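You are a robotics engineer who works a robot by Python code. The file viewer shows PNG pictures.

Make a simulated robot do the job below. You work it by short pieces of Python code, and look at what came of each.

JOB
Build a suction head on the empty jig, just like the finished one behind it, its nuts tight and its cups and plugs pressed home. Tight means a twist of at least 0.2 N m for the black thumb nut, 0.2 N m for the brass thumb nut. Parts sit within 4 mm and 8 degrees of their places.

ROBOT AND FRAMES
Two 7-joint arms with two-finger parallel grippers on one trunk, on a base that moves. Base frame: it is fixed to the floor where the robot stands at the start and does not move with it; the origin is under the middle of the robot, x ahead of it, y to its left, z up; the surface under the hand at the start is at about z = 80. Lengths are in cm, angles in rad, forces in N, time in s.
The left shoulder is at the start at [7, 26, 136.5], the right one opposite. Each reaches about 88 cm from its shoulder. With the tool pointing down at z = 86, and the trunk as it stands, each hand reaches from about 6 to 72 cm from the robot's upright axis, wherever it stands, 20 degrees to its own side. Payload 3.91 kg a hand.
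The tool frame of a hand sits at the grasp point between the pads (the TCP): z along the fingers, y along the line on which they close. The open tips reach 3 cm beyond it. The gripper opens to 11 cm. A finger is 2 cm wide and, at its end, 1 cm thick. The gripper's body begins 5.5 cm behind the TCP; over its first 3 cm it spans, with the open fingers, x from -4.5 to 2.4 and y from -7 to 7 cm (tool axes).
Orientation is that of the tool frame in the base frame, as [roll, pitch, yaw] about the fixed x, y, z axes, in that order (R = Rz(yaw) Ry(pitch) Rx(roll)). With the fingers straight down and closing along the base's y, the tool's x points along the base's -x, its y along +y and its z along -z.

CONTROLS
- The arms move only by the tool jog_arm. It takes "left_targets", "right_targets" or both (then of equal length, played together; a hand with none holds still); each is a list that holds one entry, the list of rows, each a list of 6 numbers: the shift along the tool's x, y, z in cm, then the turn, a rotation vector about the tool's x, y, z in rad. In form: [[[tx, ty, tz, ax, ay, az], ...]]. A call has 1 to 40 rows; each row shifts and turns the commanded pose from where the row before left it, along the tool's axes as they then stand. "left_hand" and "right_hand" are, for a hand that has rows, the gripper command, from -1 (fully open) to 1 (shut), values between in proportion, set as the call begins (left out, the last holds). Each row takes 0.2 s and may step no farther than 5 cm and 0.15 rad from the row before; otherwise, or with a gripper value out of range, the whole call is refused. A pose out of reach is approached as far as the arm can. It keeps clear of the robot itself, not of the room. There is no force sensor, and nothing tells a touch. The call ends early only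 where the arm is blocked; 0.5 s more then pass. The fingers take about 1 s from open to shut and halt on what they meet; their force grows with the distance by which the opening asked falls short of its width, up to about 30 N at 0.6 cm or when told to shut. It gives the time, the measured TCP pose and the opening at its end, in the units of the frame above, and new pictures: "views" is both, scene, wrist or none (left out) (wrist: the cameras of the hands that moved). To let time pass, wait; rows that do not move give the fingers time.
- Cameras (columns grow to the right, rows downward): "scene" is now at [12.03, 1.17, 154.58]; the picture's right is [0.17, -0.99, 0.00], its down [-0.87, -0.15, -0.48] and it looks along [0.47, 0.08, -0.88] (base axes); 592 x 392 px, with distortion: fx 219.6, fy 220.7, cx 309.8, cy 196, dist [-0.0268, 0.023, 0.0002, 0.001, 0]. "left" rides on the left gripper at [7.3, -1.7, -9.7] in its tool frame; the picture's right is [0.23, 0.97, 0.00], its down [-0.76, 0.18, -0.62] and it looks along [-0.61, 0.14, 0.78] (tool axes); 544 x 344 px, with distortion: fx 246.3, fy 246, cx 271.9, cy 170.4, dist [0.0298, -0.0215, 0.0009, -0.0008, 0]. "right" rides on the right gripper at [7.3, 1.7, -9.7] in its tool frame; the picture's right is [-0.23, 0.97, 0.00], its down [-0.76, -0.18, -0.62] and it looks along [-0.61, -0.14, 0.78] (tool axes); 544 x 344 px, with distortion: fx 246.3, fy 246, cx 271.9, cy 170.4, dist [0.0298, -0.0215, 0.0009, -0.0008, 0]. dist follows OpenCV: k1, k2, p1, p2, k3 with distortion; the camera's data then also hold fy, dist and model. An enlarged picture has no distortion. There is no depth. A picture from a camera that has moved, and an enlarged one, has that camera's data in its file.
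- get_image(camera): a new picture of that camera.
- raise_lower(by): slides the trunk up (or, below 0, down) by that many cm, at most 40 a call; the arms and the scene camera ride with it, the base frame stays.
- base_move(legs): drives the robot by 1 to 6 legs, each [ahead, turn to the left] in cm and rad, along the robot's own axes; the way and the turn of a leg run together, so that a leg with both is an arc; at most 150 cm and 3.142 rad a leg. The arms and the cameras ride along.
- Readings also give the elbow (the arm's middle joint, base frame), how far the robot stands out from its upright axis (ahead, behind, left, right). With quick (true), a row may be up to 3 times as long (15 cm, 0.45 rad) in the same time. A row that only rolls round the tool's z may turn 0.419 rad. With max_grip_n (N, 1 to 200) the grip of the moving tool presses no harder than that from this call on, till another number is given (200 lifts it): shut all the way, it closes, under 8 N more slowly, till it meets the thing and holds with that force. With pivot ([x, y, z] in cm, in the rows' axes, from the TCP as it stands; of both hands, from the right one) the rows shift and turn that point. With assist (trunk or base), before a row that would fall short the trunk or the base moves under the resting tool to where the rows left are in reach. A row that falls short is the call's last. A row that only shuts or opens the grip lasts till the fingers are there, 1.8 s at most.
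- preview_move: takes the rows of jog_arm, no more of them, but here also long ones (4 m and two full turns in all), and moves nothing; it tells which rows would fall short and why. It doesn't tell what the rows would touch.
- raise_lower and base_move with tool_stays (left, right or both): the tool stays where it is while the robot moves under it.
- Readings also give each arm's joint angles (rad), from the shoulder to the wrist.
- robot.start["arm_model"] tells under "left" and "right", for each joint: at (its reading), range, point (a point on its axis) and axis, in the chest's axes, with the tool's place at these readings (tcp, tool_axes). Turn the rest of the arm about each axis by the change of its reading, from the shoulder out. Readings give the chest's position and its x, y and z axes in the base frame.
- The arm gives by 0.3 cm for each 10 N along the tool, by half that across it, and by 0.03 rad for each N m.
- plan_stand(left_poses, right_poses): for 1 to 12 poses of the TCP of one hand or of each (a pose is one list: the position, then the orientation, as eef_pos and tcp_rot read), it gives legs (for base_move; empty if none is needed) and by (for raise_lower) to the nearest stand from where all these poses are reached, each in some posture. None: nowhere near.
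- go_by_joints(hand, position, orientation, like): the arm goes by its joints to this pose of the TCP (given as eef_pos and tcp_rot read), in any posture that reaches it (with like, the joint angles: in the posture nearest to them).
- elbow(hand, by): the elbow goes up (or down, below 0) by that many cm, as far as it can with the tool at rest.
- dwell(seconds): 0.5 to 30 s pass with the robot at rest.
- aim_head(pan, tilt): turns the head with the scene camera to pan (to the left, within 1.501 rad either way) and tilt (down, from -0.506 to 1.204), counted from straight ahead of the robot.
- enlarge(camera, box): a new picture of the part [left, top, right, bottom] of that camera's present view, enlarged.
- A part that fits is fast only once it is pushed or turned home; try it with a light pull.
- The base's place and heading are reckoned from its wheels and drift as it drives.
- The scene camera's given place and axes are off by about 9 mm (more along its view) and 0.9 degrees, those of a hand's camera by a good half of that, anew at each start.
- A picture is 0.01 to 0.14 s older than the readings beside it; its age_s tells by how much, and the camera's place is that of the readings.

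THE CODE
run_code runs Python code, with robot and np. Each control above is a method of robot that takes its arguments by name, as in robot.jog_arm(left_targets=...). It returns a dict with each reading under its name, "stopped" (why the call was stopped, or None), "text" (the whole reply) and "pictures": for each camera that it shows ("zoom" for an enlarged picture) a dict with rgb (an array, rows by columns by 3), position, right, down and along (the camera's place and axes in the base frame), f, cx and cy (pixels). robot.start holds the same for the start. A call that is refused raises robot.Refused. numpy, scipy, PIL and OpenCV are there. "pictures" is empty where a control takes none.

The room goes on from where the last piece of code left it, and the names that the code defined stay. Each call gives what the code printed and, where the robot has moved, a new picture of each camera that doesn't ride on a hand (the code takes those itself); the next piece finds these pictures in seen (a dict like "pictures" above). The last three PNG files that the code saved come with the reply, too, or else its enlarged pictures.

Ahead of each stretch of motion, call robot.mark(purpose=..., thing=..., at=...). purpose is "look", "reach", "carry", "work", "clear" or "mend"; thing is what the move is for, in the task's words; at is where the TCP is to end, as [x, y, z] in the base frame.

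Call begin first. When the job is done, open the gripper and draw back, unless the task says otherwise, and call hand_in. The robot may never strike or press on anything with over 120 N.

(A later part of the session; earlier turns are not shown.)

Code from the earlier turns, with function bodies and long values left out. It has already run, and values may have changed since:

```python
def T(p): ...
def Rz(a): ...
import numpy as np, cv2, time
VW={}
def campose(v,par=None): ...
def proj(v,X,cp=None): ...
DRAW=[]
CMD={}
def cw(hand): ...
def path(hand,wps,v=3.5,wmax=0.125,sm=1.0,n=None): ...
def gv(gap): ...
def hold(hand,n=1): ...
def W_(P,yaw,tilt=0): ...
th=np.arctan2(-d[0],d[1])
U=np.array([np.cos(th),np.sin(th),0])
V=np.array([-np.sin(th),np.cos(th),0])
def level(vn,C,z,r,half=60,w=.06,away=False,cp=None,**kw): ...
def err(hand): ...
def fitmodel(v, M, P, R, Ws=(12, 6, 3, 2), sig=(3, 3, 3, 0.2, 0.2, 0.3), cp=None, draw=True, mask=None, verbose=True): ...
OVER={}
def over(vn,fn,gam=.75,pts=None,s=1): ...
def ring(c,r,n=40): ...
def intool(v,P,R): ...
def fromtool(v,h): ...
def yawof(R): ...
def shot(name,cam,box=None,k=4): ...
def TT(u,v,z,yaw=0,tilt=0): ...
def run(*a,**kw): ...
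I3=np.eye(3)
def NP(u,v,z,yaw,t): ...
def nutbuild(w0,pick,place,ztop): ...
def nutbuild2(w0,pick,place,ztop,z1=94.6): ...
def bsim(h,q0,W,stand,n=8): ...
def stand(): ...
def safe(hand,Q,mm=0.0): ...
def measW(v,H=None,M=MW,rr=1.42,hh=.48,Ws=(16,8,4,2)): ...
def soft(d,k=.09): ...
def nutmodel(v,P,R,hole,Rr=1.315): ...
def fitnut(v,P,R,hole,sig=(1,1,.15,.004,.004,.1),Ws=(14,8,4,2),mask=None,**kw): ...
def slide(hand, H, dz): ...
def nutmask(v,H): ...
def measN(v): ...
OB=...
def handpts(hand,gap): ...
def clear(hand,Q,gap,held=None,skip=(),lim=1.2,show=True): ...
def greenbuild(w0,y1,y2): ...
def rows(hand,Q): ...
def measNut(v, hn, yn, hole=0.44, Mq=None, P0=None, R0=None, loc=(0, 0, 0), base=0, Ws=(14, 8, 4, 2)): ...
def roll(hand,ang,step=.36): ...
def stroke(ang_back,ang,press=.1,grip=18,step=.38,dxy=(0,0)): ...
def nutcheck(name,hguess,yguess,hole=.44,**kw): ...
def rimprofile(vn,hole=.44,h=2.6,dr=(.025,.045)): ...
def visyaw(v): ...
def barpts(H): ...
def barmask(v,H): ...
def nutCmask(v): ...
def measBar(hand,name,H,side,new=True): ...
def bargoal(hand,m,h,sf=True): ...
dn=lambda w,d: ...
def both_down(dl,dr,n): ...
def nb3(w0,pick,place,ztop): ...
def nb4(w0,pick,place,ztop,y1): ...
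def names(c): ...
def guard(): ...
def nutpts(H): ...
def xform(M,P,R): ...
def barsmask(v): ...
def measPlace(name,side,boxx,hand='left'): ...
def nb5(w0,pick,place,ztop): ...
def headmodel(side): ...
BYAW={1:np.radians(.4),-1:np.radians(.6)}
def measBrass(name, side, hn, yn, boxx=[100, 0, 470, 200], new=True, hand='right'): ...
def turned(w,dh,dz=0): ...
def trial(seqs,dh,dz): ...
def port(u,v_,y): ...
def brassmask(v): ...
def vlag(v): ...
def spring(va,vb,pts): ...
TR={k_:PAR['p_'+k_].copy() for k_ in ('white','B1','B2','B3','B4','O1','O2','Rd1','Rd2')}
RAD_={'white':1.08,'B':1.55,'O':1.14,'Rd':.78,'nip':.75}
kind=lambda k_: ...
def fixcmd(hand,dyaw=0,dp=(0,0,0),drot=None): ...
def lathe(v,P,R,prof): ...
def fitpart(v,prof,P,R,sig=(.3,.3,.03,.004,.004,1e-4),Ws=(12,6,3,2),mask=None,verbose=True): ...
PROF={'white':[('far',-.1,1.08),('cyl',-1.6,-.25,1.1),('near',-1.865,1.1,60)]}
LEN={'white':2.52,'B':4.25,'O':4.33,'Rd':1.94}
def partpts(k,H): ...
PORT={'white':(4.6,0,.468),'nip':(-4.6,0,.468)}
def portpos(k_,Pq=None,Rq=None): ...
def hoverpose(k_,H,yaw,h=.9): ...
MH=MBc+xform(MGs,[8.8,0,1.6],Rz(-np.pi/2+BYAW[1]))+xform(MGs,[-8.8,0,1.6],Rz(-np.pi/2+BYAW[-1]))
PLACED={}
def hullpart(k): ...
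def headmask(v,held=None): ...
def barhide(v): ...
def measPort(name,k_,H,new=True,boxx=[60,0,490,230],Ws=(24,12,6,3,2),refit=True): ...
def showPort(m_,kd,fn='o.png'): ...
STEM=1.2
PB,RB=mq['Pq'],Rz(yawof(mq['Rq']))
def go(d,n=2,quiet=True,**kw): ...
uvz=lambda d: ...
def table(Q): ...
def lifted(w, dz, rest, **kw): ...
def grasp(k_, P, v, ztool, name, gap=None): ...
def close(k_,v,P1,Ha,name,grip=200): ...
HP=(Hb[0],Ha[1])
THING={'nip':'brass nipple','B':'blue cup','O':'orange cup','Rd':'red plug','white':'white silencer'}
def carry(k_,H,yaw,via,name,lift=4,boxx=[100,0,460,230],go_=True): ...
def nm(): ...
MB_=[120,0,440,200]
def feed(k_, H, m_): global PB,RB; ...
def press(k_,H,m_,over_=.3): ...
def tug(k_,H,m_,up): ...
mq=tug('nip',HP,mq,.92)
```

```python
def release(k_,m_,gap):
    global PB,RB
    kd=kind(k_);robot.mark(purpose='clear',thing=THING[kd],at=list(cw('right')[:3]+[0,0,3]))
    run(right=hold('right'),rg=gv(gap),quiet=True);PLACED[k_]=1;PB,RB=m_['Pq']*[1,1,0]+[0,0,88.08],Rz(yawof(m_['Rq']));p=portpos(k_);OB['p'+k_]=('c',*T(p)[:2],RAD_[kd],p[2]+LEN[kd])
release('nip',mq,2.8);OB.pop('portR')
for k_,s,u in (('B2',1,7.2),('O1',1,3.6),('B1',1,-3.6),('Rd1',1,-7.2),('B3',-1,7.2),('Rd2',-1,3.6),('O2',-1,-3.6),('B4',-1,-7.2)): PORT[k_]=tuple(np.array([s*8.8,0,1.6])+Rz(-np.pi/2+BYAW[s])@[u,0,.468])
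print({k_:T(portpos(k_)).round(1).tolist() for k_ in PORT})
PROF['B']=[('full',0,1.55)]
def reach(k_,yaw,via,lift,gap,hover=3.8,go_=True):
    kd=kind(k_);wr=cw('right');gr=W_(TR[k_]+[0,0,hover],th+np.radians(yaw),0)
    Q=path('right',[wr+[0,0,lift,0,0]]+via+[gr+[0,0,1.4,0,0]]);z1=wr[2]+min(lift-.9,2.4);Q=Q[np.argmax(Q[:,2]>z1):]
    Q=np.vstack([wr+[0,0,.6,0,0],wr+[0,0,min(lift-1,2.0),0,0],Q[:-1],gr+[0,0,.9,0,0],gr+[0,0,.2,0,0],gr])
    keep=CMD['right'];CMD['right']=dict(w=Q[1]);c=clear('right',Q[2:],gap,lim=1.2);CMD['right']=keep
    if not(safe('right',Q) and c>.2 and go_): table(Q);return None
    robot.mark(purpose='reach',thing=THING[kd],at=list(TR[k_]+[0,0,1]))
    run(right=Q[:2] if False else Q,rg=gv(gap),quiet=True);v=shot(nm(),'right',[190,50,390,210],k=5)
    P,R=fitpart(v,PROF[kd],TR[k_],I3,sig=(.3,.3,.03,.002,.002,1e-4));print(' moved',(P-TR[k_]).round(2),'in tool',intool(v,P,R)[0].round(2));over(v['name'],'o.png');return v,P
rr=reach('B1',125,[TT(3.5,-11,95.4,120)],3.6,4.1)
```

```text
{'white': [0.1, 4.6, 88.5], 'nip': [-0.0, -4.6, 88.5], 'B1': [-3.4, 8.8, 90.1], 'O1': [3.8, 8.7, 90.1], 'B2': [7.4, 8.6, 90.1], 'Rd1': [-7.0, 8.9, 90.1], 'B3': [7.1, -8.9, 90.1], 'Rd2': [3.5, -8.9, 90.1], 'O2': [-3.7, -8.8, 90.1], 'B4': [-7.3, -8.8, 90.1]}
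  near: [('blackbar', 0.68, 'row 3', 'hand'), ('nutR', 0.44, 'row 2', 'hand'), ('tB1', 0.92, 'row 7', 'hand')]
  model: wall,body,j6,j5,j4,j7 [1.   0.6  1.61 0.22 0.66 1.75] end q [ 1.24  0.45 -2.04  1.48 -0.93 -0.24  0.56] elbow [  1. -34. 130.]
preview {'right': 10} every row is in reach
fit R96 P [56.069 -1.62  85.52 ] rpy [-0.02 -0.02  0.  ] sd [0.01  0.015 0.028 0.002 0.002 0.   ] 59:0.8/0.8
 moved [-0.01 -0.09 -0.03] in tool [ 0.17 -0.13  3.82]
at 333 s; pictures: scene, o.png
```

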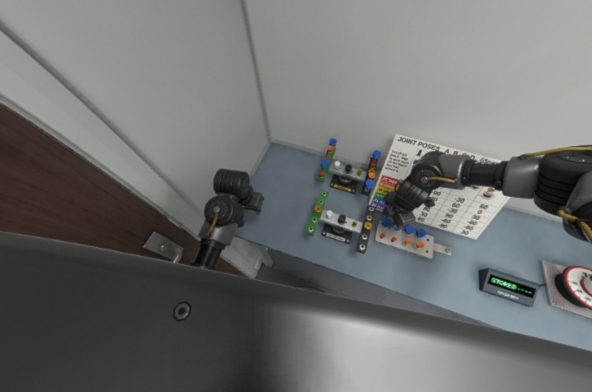

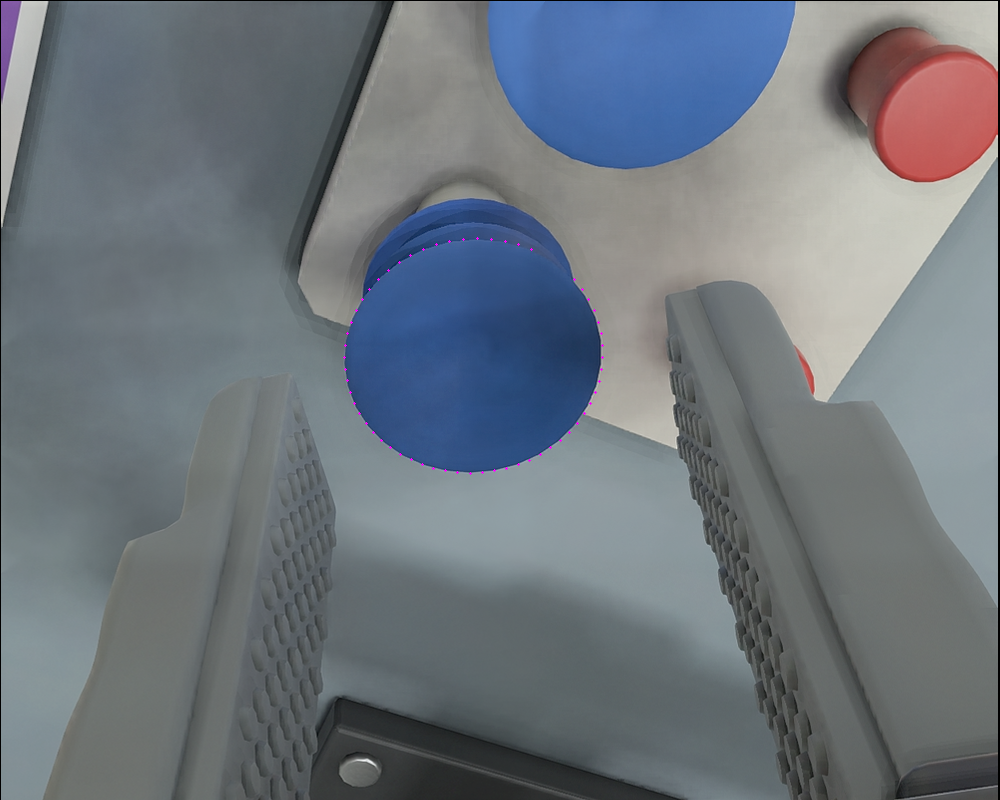

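```python
PROF['B']=[('full',0,1.54)]
v,P1,Ha=grasp('B1',rr[1],rr[0],1.0,'R97')
for nm_,z,r in (('ridge2',-.95,1.4),('ridge1',-1.8,1.4),('sleeve',-4.3,.7)):
    zz=level('R97a',P1,P1[2]+z,r,half=35 if r>1 else 45,w=.14);print(nm_,zz-P1[2])
over('R97a','o.png',pts=proj(v,np.vstack([ring(P1+[0,0,z],r,40) for z,r in ((-.95,1.4),(-1.8,1.4),(-4.3,.7))])))
```

```text
fit R97a P [56.02  -1.593 85.532] rpy [0.02 0.02 0.  ] sd [0.01  0.01  0.019 0.003 0.003 0.   ] 61:-0.1/0.1
 before closing [-0.1696  0.0409  0.9786]
R97a level z 84.64 lateral 0.00 r 1.400 q 0.15
ridge2 -0.8954430528241772
R97a level z 83.83 lateral 0.00 r 1.400 q 0.16
ridge1 -1.7005847928219282
R97a level z 81.26 lateral 0.00 r 0.700 q 0.37
sleeve -4.276478529167733
at 335 s; pictures: scene, o.png
```

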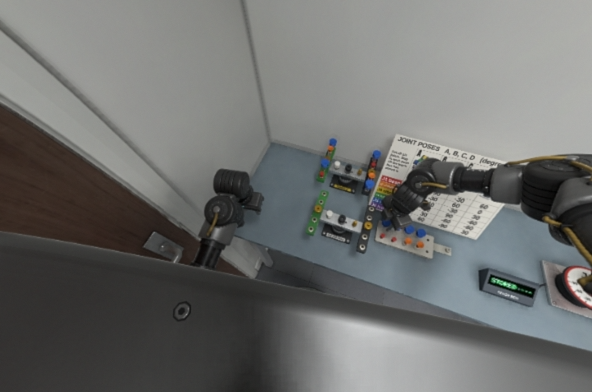

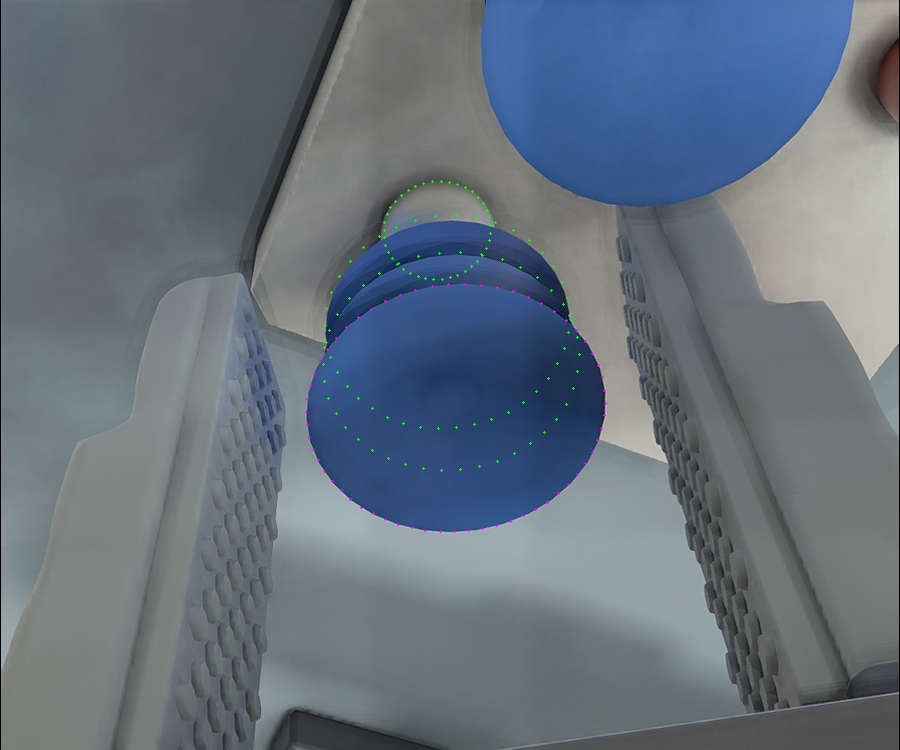

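```python
LEN['B']=4.3;PROF['B']=[('full',0,1.54),('near',-.895,1.4,40),('near',-1.70,1.4,55),('near',-4.276,.7,60)]
P1,R1=fitpart(v,PROF['B'],P1,I3,sig=(.3,.3,.03,.02,.02,1e-4));Ha=intool(v,P1,R1)
v,P2,Hb=close('B1',v,P1,Ha,'R97');over(v['name'],'o.png')
```

```text
fit R97a P [56.016 -1.588 85.525] rpy [0.17 0.11 0.  ] sd [0.008 0.008 0.017 0.005 0.005 0.   ] 61:-0.1/0.2 12:0.3/0.3 17:0.4/0.4 9:-1.4/1.9
fit R97b P [56.041 -1.54  85.521] rpy [-0.19  0.38 -0.  ] sd [0.01  0.009 0.019 0.005 0.006 0.   ] 42:0.0/0.2 12:0.1/0.2 17:0.1/0.1 9:-1.5/2.0
 held [-0.1953 -0.0013  0.9779] [ 0.2  -0.29] gap 2.9
at 335 s; pictures: scene, o.png
```

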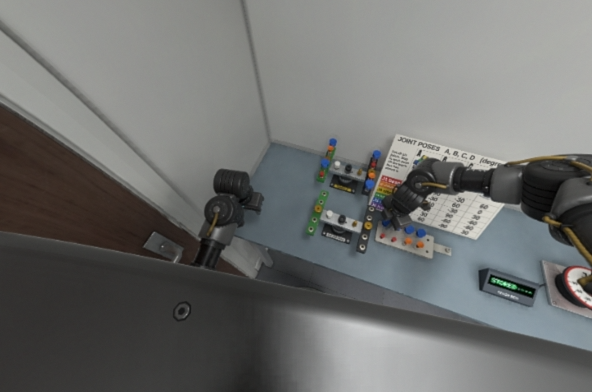

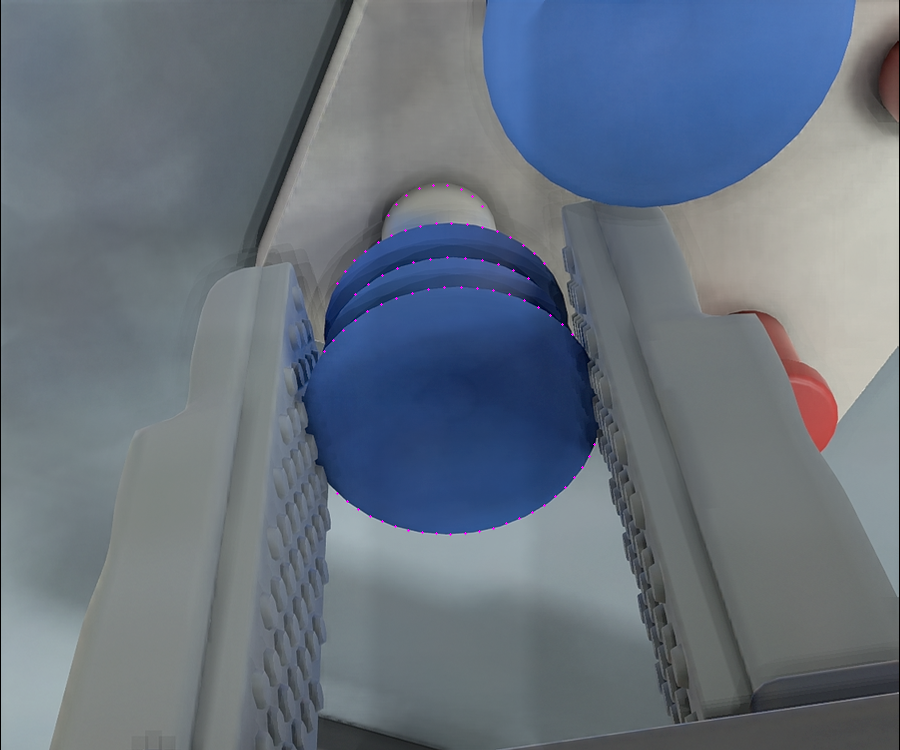

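```python
HP=Hb;OB.pop('tB1')
def measPort(name,k_,H,new=True,boxx=[60,0,490,230],Ws=(24,12,6,3,2),refit=True):
    v=shot(name,'right',boxx,k=4) if new else VW[name];kd=kind(k_)
    P,R=fromtool(v,H);st_=.04 if kd in('B','O') else .01
    Pf,Rf=fitpart(v,PROF[kd],P,R,sig=(.15,.15,.1 if kd in('B','O') else .02,st_,st_,1e-4),verbose=False);Hf=intool(v,Pf,Rf);print(' in hand',Hf[0].round(3),'(was',H[0].round(3),') tilt',np.degrees(Hf[1][:2,2]).round(2));P,R=Pf,Rf
    Pq,Rq=fitmodel(v,MH,PB,RB,Ws=Ws,sig=(.6,.6,.3,.015,.015,.03),mask=headmask(v,(kd,Hf)),verbose=False)
    S=portpos(k_,Pq,Rq);tip=P+R@[0,0,-LEN[kd]-STEM];d=Rq.T@(tip-S);d=np.array([-d[1],d[0],d[2]]);n=Rq[:,2];na=R[:,2]
    print(' head',Pq.round(2),'yaw %.2f'%np.degrees(yawof(Rq)),'tilt u,v',np.degrees([n@U,n@V]).round(2),'| tip rel port (u,v,z)',d.round(3),'part tilt rel head',np.degrees([(na-n)@U,(na-n)@V]).round(2),'| err',err('right').round(2))
    return dict(v=v,P=P,R=R,S=S,tip=tip,d=d,Pq=Pq,Rq=Rq,H=Hf,n=n)
mq=carry('B1',HP,130,[TT(5.4,-13.2,98.6,126),TT(-1.5,2.5,99.6,129)],nm(),lift=9)
```

```text
near: [('green', 0.95, 'row 15', 'held'), ('tB2', 0.77, 'row 0', 'hand')]
  model: wall,body,j6,j5,j4,j7 [1.   0.26 1.71 0.13 0.62 1.85] end q [ 1.32 -0.11 -1.92  1.49 -1.23 -0.23  1.05] elbow [  1. -13. 132.]
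preview {'right': 16} every row is in reach
 in hand [-0.2   -0.004  0.988] (was [-0.195 -0.001  0.978] ) tilt [ 0.22 -0.55]
 head [45.69 12.32 88.03] yaw 104.27 tilt u,v [-0.37  0.21] | tip rel port (u,v,z) [-0.037  0.09   1.011] part tilt rel head [ 0.59 -0.16] | err [-0.14  0.2   0.01]
at 339 s; pictures: scene, o.png
```

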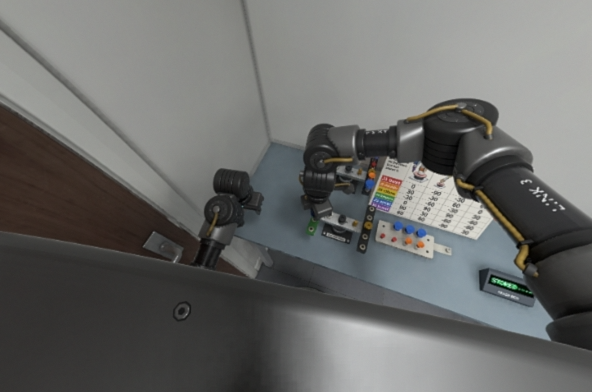

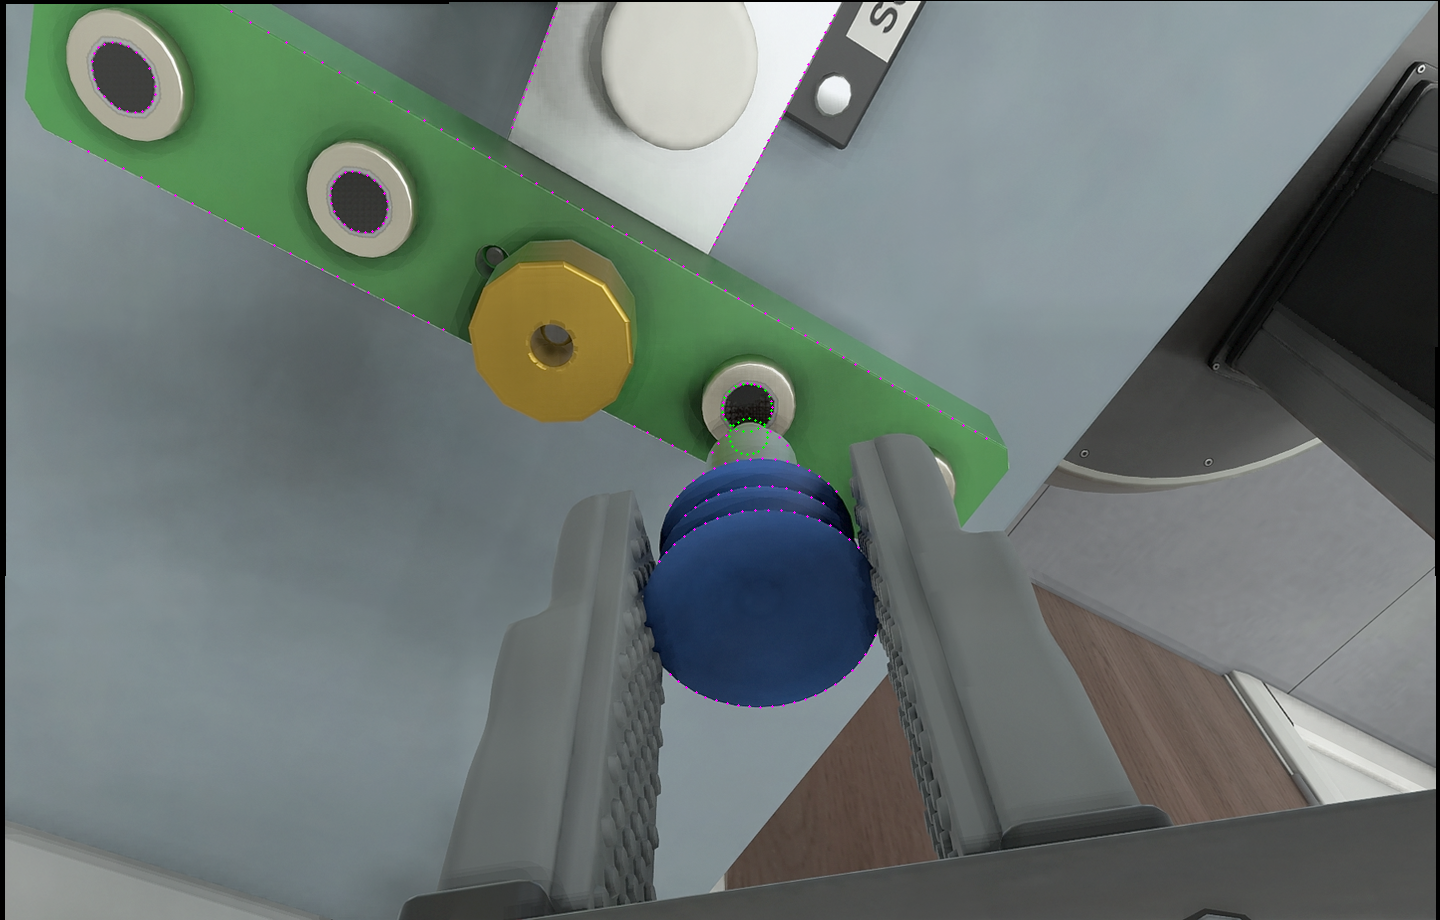

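```python
mq=feed('B1',HP,mq)
if mq['d'][2]<-.2: mq=press('B1',HP,mq,.4)
showPort(mq,'B')
```

```text
in hand [-0.193 -0.004  0.976] (was [-0.195 -0.001  0.978] ) tilt [ 0.19 -0.51]
 head [45.69 12.23 88.04] yaw 104.21 tilt u,v [-0.44  0.18] | tip rel port (u,v,z) [-0.116 -0.032  0.234] part tilt rel head [ 0.73 -0.22] | err [-0.08  0.05  0.04]
 in hand [-0.193 -0.004  0.975] (was [-0.195 -0.001  0.978] ) tilt [ 0.16 -0.52]
 head [45.61 12.27 88.04] yaw 104.18 tilt u,v [-0.46  0.26] | tip rel port (u,v,z) [-0.061 -0.117 -0.247] part tilt rel head [ 0.64 -0.2 ] | err [-0.18 -0.14  0.14]
 in hand [-0.194 -0.004  0.976] (was [-0.195 -0.001  0.978] ) tilt [-0.54 -0.51]
 head [45.66 12.31 88.01] yaw 104.31 tilt u,v [-0.29  0.56] | tip rel port (u,v,z) [-0.028 -0.081 -1.19 ] part tilt rel head [0.19 0.18] | err [-0.19  0.06  0.43]
at 342 s; pictures: scene, o.png
```

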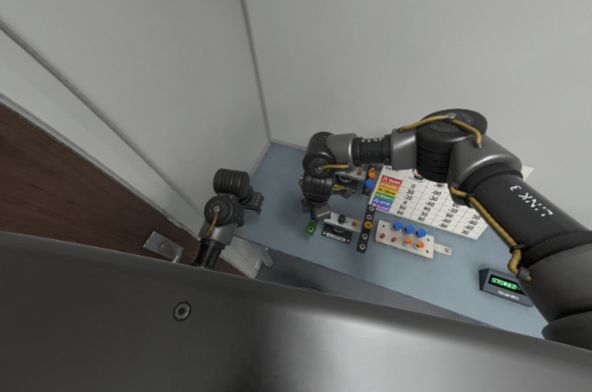

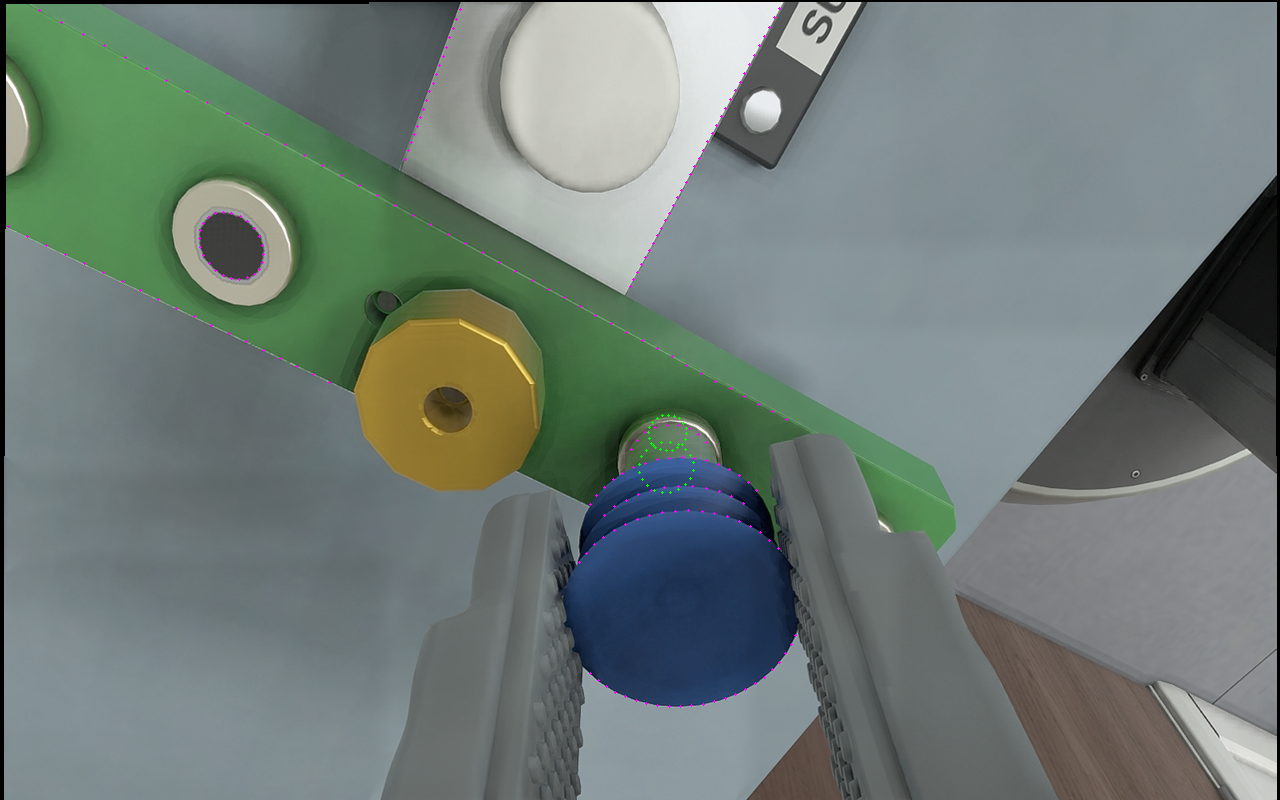

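```python
go([0,0,-.36],n=2);mq=measPort(nm(),'B1',HP,boxx=MB_);showPort(mq,'B','o2.png')
mq=tug('B1',HP,mq,1.02);showPort(mq,'B')
```

```text
in hand [-0.195 -0.005  0.977] (was [-0.195 -0.001  0.978] ) tilt [-1.51 -0.68]
 head [45.58 12.46 87.96] yaw 104.44 tilt u,v [-0.27  0.69] | tip rel port (u,v,z) [-0.031 -0.087 -1.227] part tilt rel head [-0.24  0.8 ] | err [-0.43  0.25  0.72]
 in hand [-0.192 -0.005  0.97 ] (was [-0.195 -0.001  0.978] ) tilt [ 0.42 -0.35]
 head [45.7  12.25 88.05] yaw 104.30 tilt u,v [-0.25  0.01] | tip rel port (u,v,z) [-0.025 -0.059 -1.133] part tilt rel head [ 0.56 -0.39] | err [-0.11 -0.09 -0.1 ]
at 344 s; pictures: scene, o2.png, o.png
```

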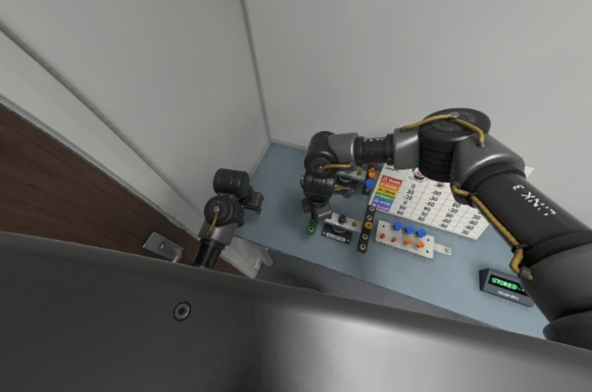

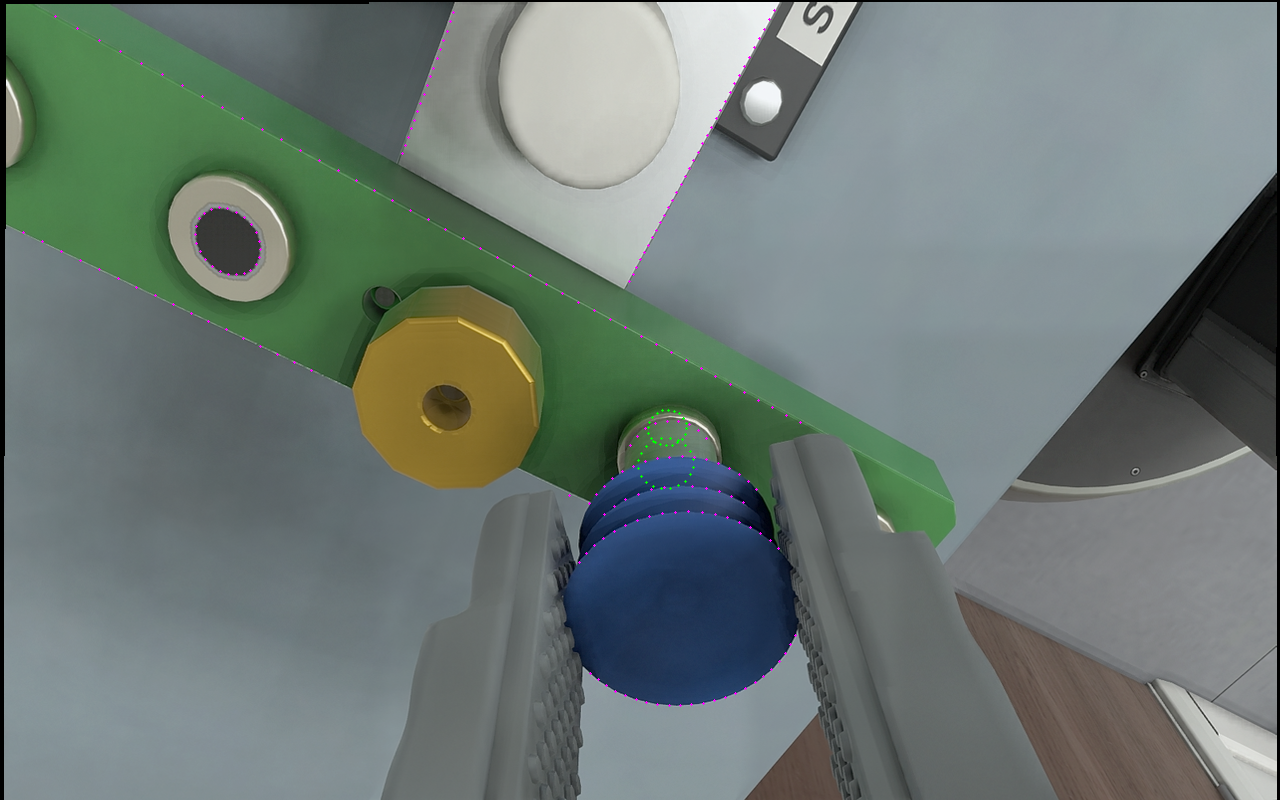

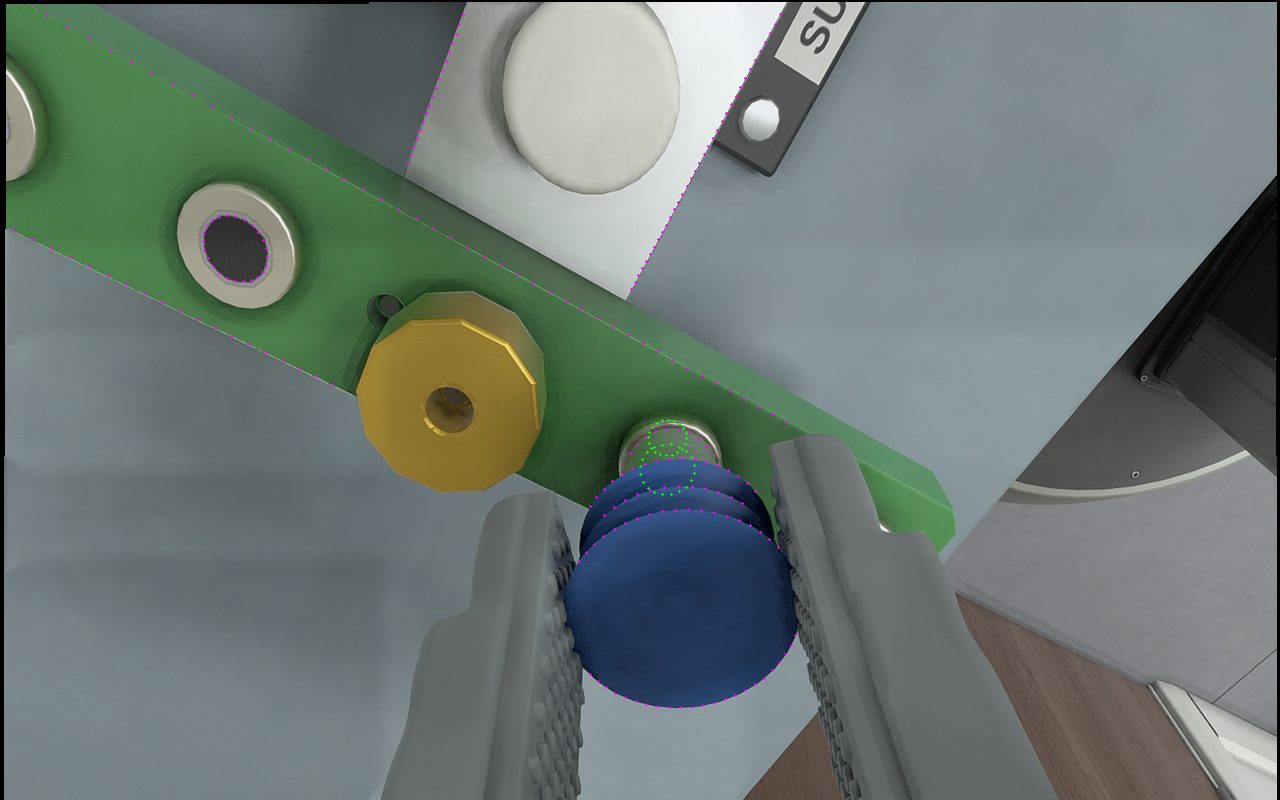

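```python
mq=tug('B1',HP,mq,.2);showPort(mq,'B')
```

```text
in hand [-0.19  -0.005  0.967] (was [-0.195 -0.001  0.978] ) tilt [ 1.05 -0.42]
 head [45.74 12.25 88.13] yaw 104.18 tilt u,v [-0.01 -0.25] | tip rel port (u,v,z) [-0.032 -0.074 -1.106] part tilt rel head [ 0.98 -0.45] | err [ 0.07 -0.11 -0.07]
at 344 s; pictures: scene, o.png
```

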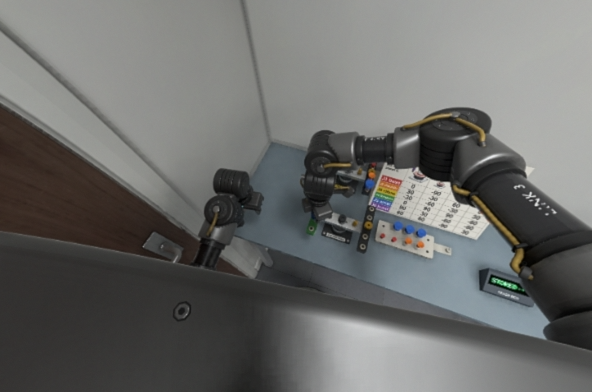

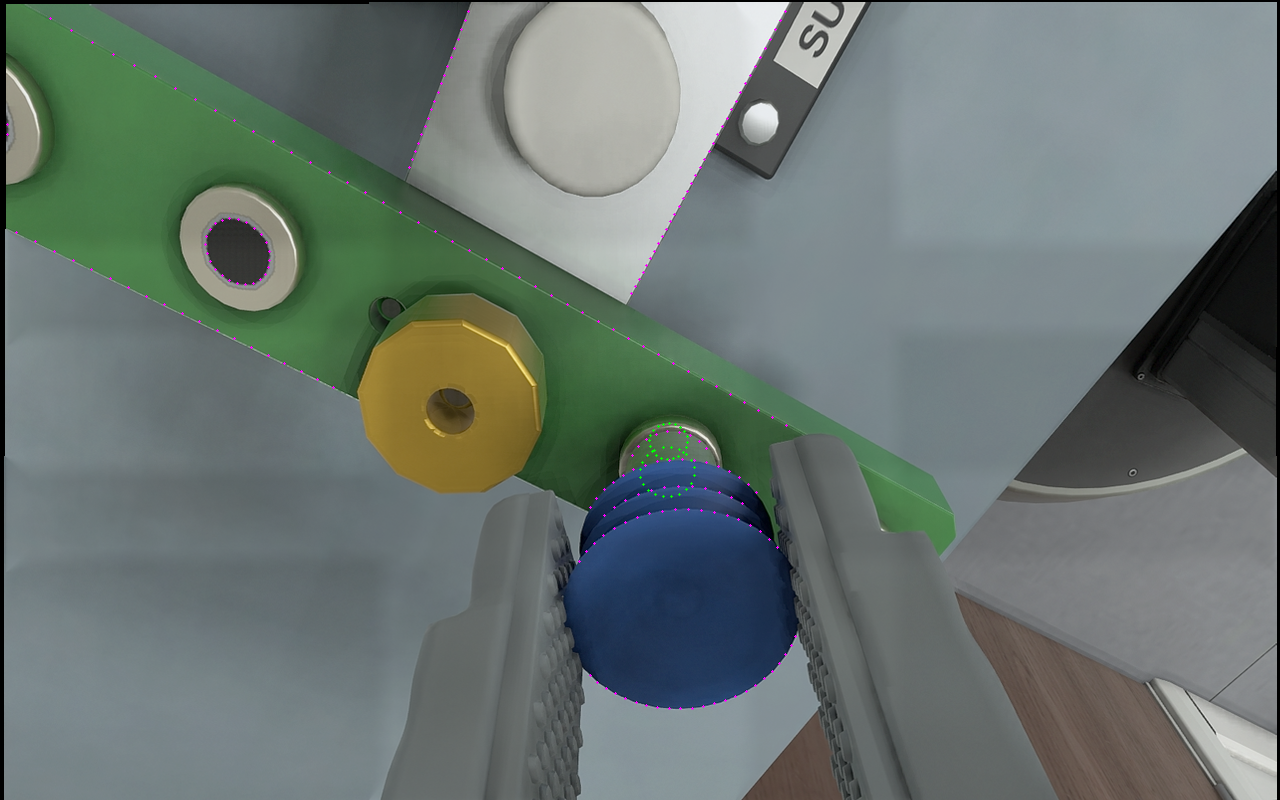

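```python
release('B1',mq,4.1)
def pick(k_,rr,ztool):
    n_=nm();v,P1,Ha=grasp(k_,rr[1],rr[0],ztool,n_)
    if abs(Ha[0][1])>.33 or abs(Ha[0][0])>.4: print('off centre');over(v['name'],'o.png');return None
    v,P2,Hb=close(k_,v,P1,Ha,n_);over(v['name'],'o2.png');OB.pop('t'+k_);return Hb
rr=reach('B2',125,[TT(1,-5,98.4,128),TT(5,-15.5,95,126)],3.2,4.1)
if rr is not None:
    HP=pick('B2',rr,1.0)
```

```text
near: [('tB2', 0.92, 'row 12', 'hand'), ('pB1', 0.68, 'row 0', 'hand')]
  model: wall,body,j6,j5,j4,j7 [1.   0.26 1.68 0.14 0.62 1.86] end q [ 1.24  0.55 -2.04  1.51 -0.91 -0.25  0.48] elbow [  0. -38. 130.]
preview {'right': 15} every row is in reach
fit R104 P [57.173 -5.597 85.573] rpy [0.02 0.03 0.  ] sd [0.009 0.009 0.023 0.002 0.002 0.   ] 53:-0.5/0.5 12:-0.1/0.3 17:0.0/0.1 9:0.7/1.1
 moved [-0.03 -0.02  0.03] in tool [-0.11 -0.02  3.85]
fit R105a P [57.141 -5.638 85.581] rpy [0.05 0.05 0.  ] sd [0.008 0.008 0.017 0.003 0.003 0.   ] 55:-0.2/0.2 12:0.1/0.2 17:0.4/0.4 9:-1.2/2.1
 before closing [ 0.1065 -0.0055  1.0243]
fit R105b P [57.096 -5.568 85.584] rpy [0.28 0.13 0.  ] sd [0.009 0.008 0.018 0.005 0.005 0.   ] 40:-0.0/0.1 12:0.1/0.2 17:0.2/0.3 9:-2.0/2.0
 held [ 0.0982 -0.0036  1.0045] [0.29 0.21] gap 2.88
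at 351 s; pictures: scene, o.png, o2.png
```

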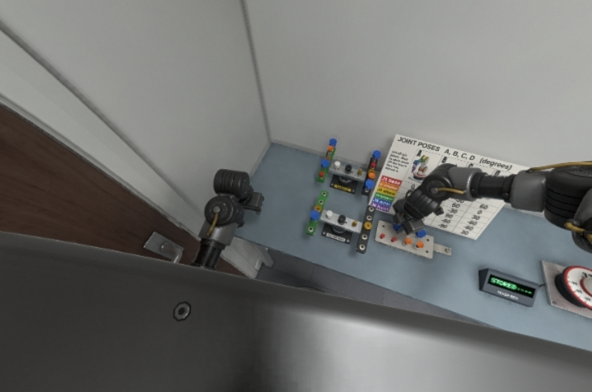

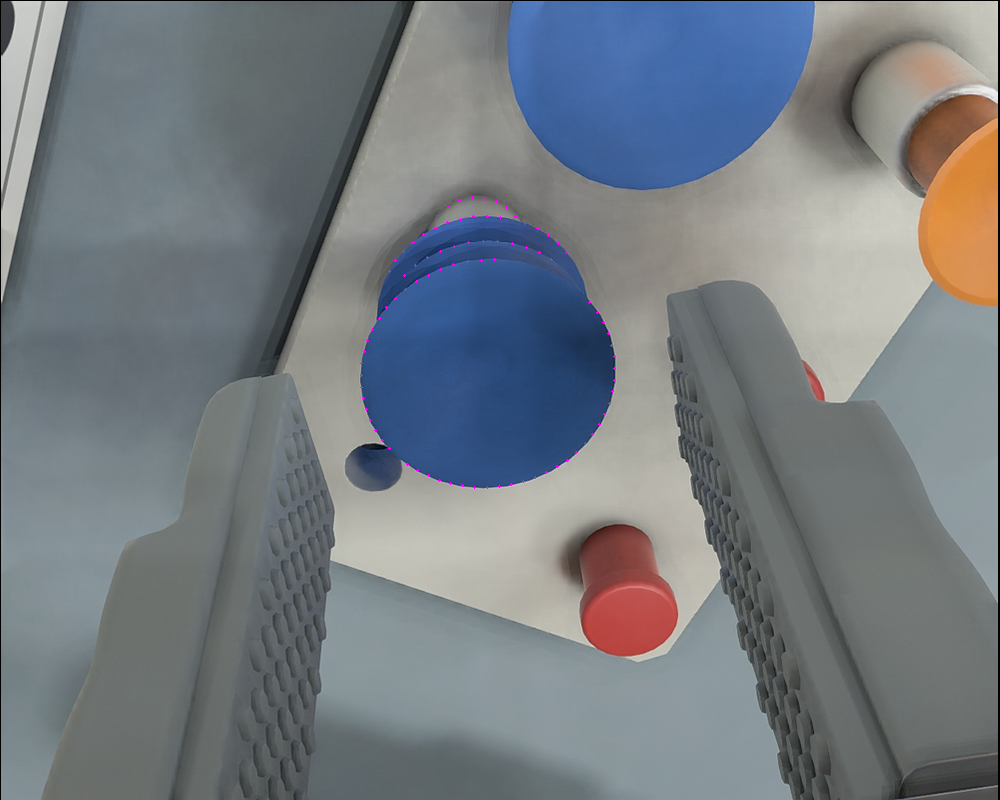

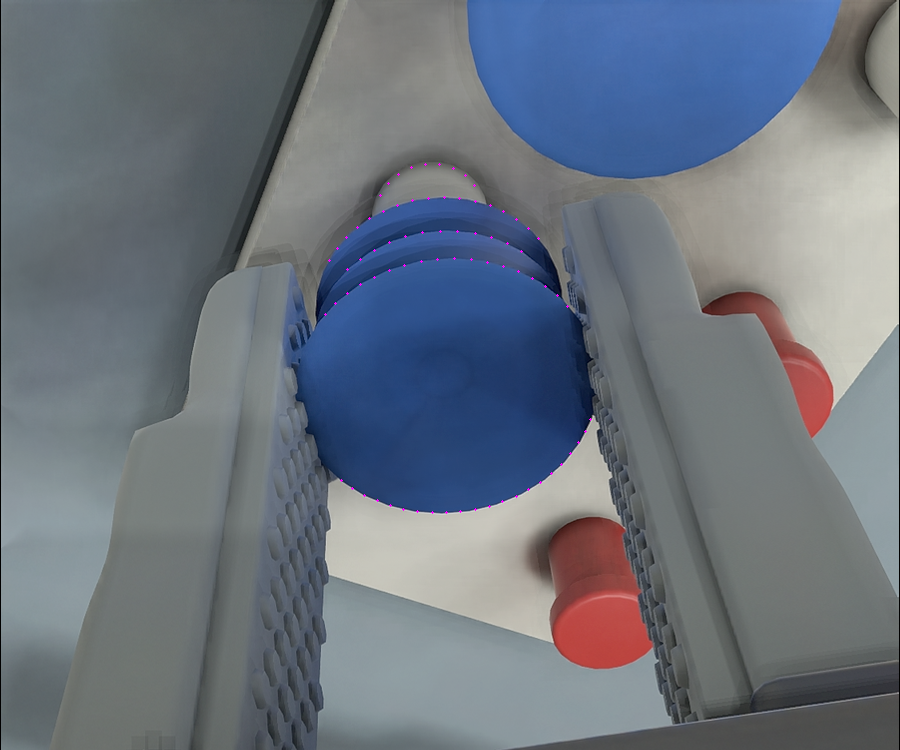

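```python
mq=carry('B2',HP,128,[TT(6.5,-13.5,98.4,126),TT(7.2,2,99.2,127)],nm(),lift=6,boxx=[100,0,520,230])
```

```text
near: [('green', 0.95, 'row 15', 'held'), ('tB3', 0.97, 'row 0', 'hand')]
  model: wall,body,j6,j5,j4,j7 [1.   0.23 1.71 0.2  0.69 2.11] end q [ 1.35 -0.14 -1.96  1.07 -1.16 -0.03  0.73] elbow [  1. -12. 134.]
preview {'right': 16} every row is in reach
 in hand [ 0.098 -0.004  1.008] (was [ 0.098 -0.004  1.005] ) tilt [0.38 0.27]
 head [45.92 12.1  88.41] yaw 105.69 tilt u,v [-0.08  0.56] | tip rel port (u,v,z) [-0.106  0.023  0.787] part tilt rel head [-0.04 -0.93] | err [-0.22  0.06  0.1 ]
at 354 s; pictures: scene, o.png
```

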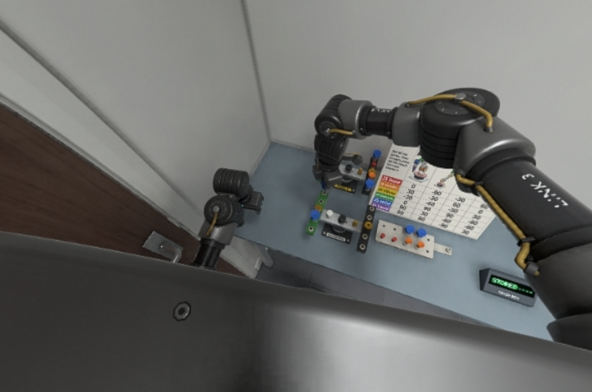

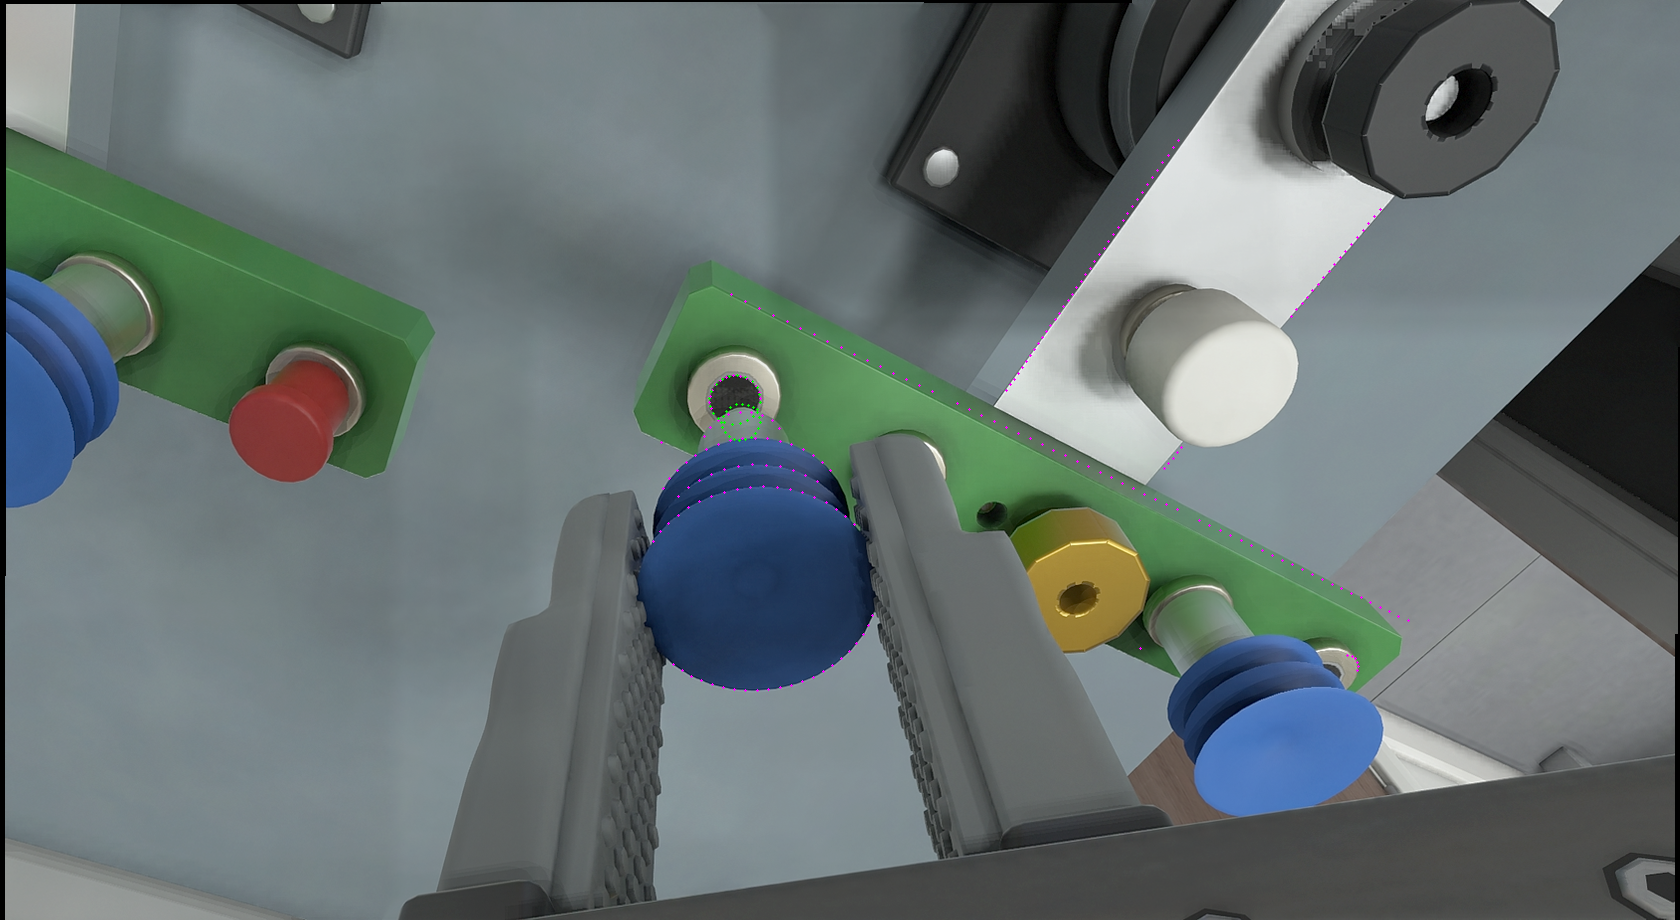

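```python
def headM(v):
    o=RB.T@(campose(v)[0]-PB);M=list(MH)
    for s in (1,-1):
        Rb=Rz(-np.pi/2+BYAW[s]);c=np.array([s*8.8,0,1.6]);ob_=Rb.T@(o-c);E=[]
        for e in (1,-1):
            E.append(dict(a=[e*8.75,-1,0],b=[e*8.75,1,0],n=[e,0,0],w=.3))
            if ob_[1]*e>3.5: E+= [dict(a=[x0,e*1.49,-1.6],b=[x1,e*1.49,-1.6],n=[0,e,0],w=.5) for x0,x1 in ((-8,-2.4),(2.4,8))]
        M+=xform(E,c,Rb)
    for e in (1,-1):
        if o[1]*e>4: M+=[dict(a=[s*3.4,e*1.99,-1.5],b=[s*6.5,e*1.99,-1.5],n=[0,e,0],w=.3) for s in (1,-1)][:0]
    return M
def measPort(name,k_,H,new=True,boxx=[60,0,490,230],Ws=(10,6,3,2),verbose=False):
    v=shot(name,'right',boxx,k=4) if new else VW[name];kd=kind(k_)
    P,R=fromtool(v,H);st_=.04 if kd in('B','O') else .01
    Pf,Rf=fitpart(v,PROF[kd],P,R,sig=(.15,.15,.1 if kd in('B','O') else .02,st_,st_,1e-4),verbose=False);Hf=intool(v,Pf,Rf);print(' in hand',Hf[0].round(3),'(was',H[0].round(3),') tilt',np.degrees(Hf[1][:2,2]).round(2));P,R=Pf,Rf
    mk_=headmask(v,(kd,Hf));M=headM(v)
    Pq,Rq=fitmodel(v,M,PB,RB,Ws=(16,10),sig=(.3,.3,.05,.003,.003,.006),mask=mk_,verbose=False,draw=False)
    Pq,Rq=fitmodel(v,M,Pq,Rq,Ws=Ws[1:],sig=(.3,.3,.12,.008,.008,.015),mask=mk_,verbose=verbose)
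    S=portpos(k_,Pq,Rq);tip=P+R@[0,0,-LEN[kd]-STEM];d=Rq.T@(tip-S);d=np.array([-d[1],d[0],d[2]]);n=Rq[:,2];na=R[:,2]
    print(' head',Pq.round(2),'yaw %.2f'%np.degrees(yawof(Rq)),'tilt u,v',np.degrees([n@U,n@V]).round(2),'| tip rel port (u,v,z)',d.round(3),'part tilt rel head',np.degrees([(na-n)@U,(na-n)@V]).round(2),'| err',err('right').round(2))
    return dict(v=v,P=P,R=R,S=S,tip=tip,d=d,Pq=Pq,Rq=Rq,H=Hf,n=n)
n_=mq['v']['name'];OVER.pop(n_,None) if isinstance(OVER,dict) else None;DRAW.pop(n_,None) if isinstance(DRAW,dict) else None
mq=measPort(n_,'B2',HP,new=False,verbose=True);showPort(mq,'B')
```

```text
in hand [ 0.098 -0.004  1.008] (was [ 0.098 -0.004  1.005] ) tilt [0.38 0.27]
fit R106 P [45.59  12.292 88.103] rpy [ -0.12   0.21 104.28] sd [0.033 0.011 0.059 0.005 0.006 0.002] 0:0.0/0.0 0:0.0/0.0 0:0.0/0.0 25:0.4/0.4 55:0.3/0.3 0:0.0/0.0 0:0.0/0.0 0:0.0/0.0 0:0.0/0.0 0:0.0/0.0 14:-0.5/0.6 2:-0.0/0.3 60:0.0/0.1 0:0.0/0.0 0:0.0/0.0 0:0.0/0.0 0:0.0/0.0 0:0.0/0.0 0:0.0/0.0 15:2.1/2.1 5:-1.5/1.5 44:-0.2/0.2 44:0.2/0.2 0:0.0/0.0 0:0.0/0.0 0:0.0/0.0 0:0.0/0.0
 head [45.59 12.29 88.1 ] yaw 104.28 tilt u,v [-0.12  0.21] | tip rel port (u,v,z) [-0.049 -0.062  1.031] part tilt rel head [-0.   -0.58] | err [-0.22  0.06  0.1 ]
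at 354 s; pictures: o.png
```

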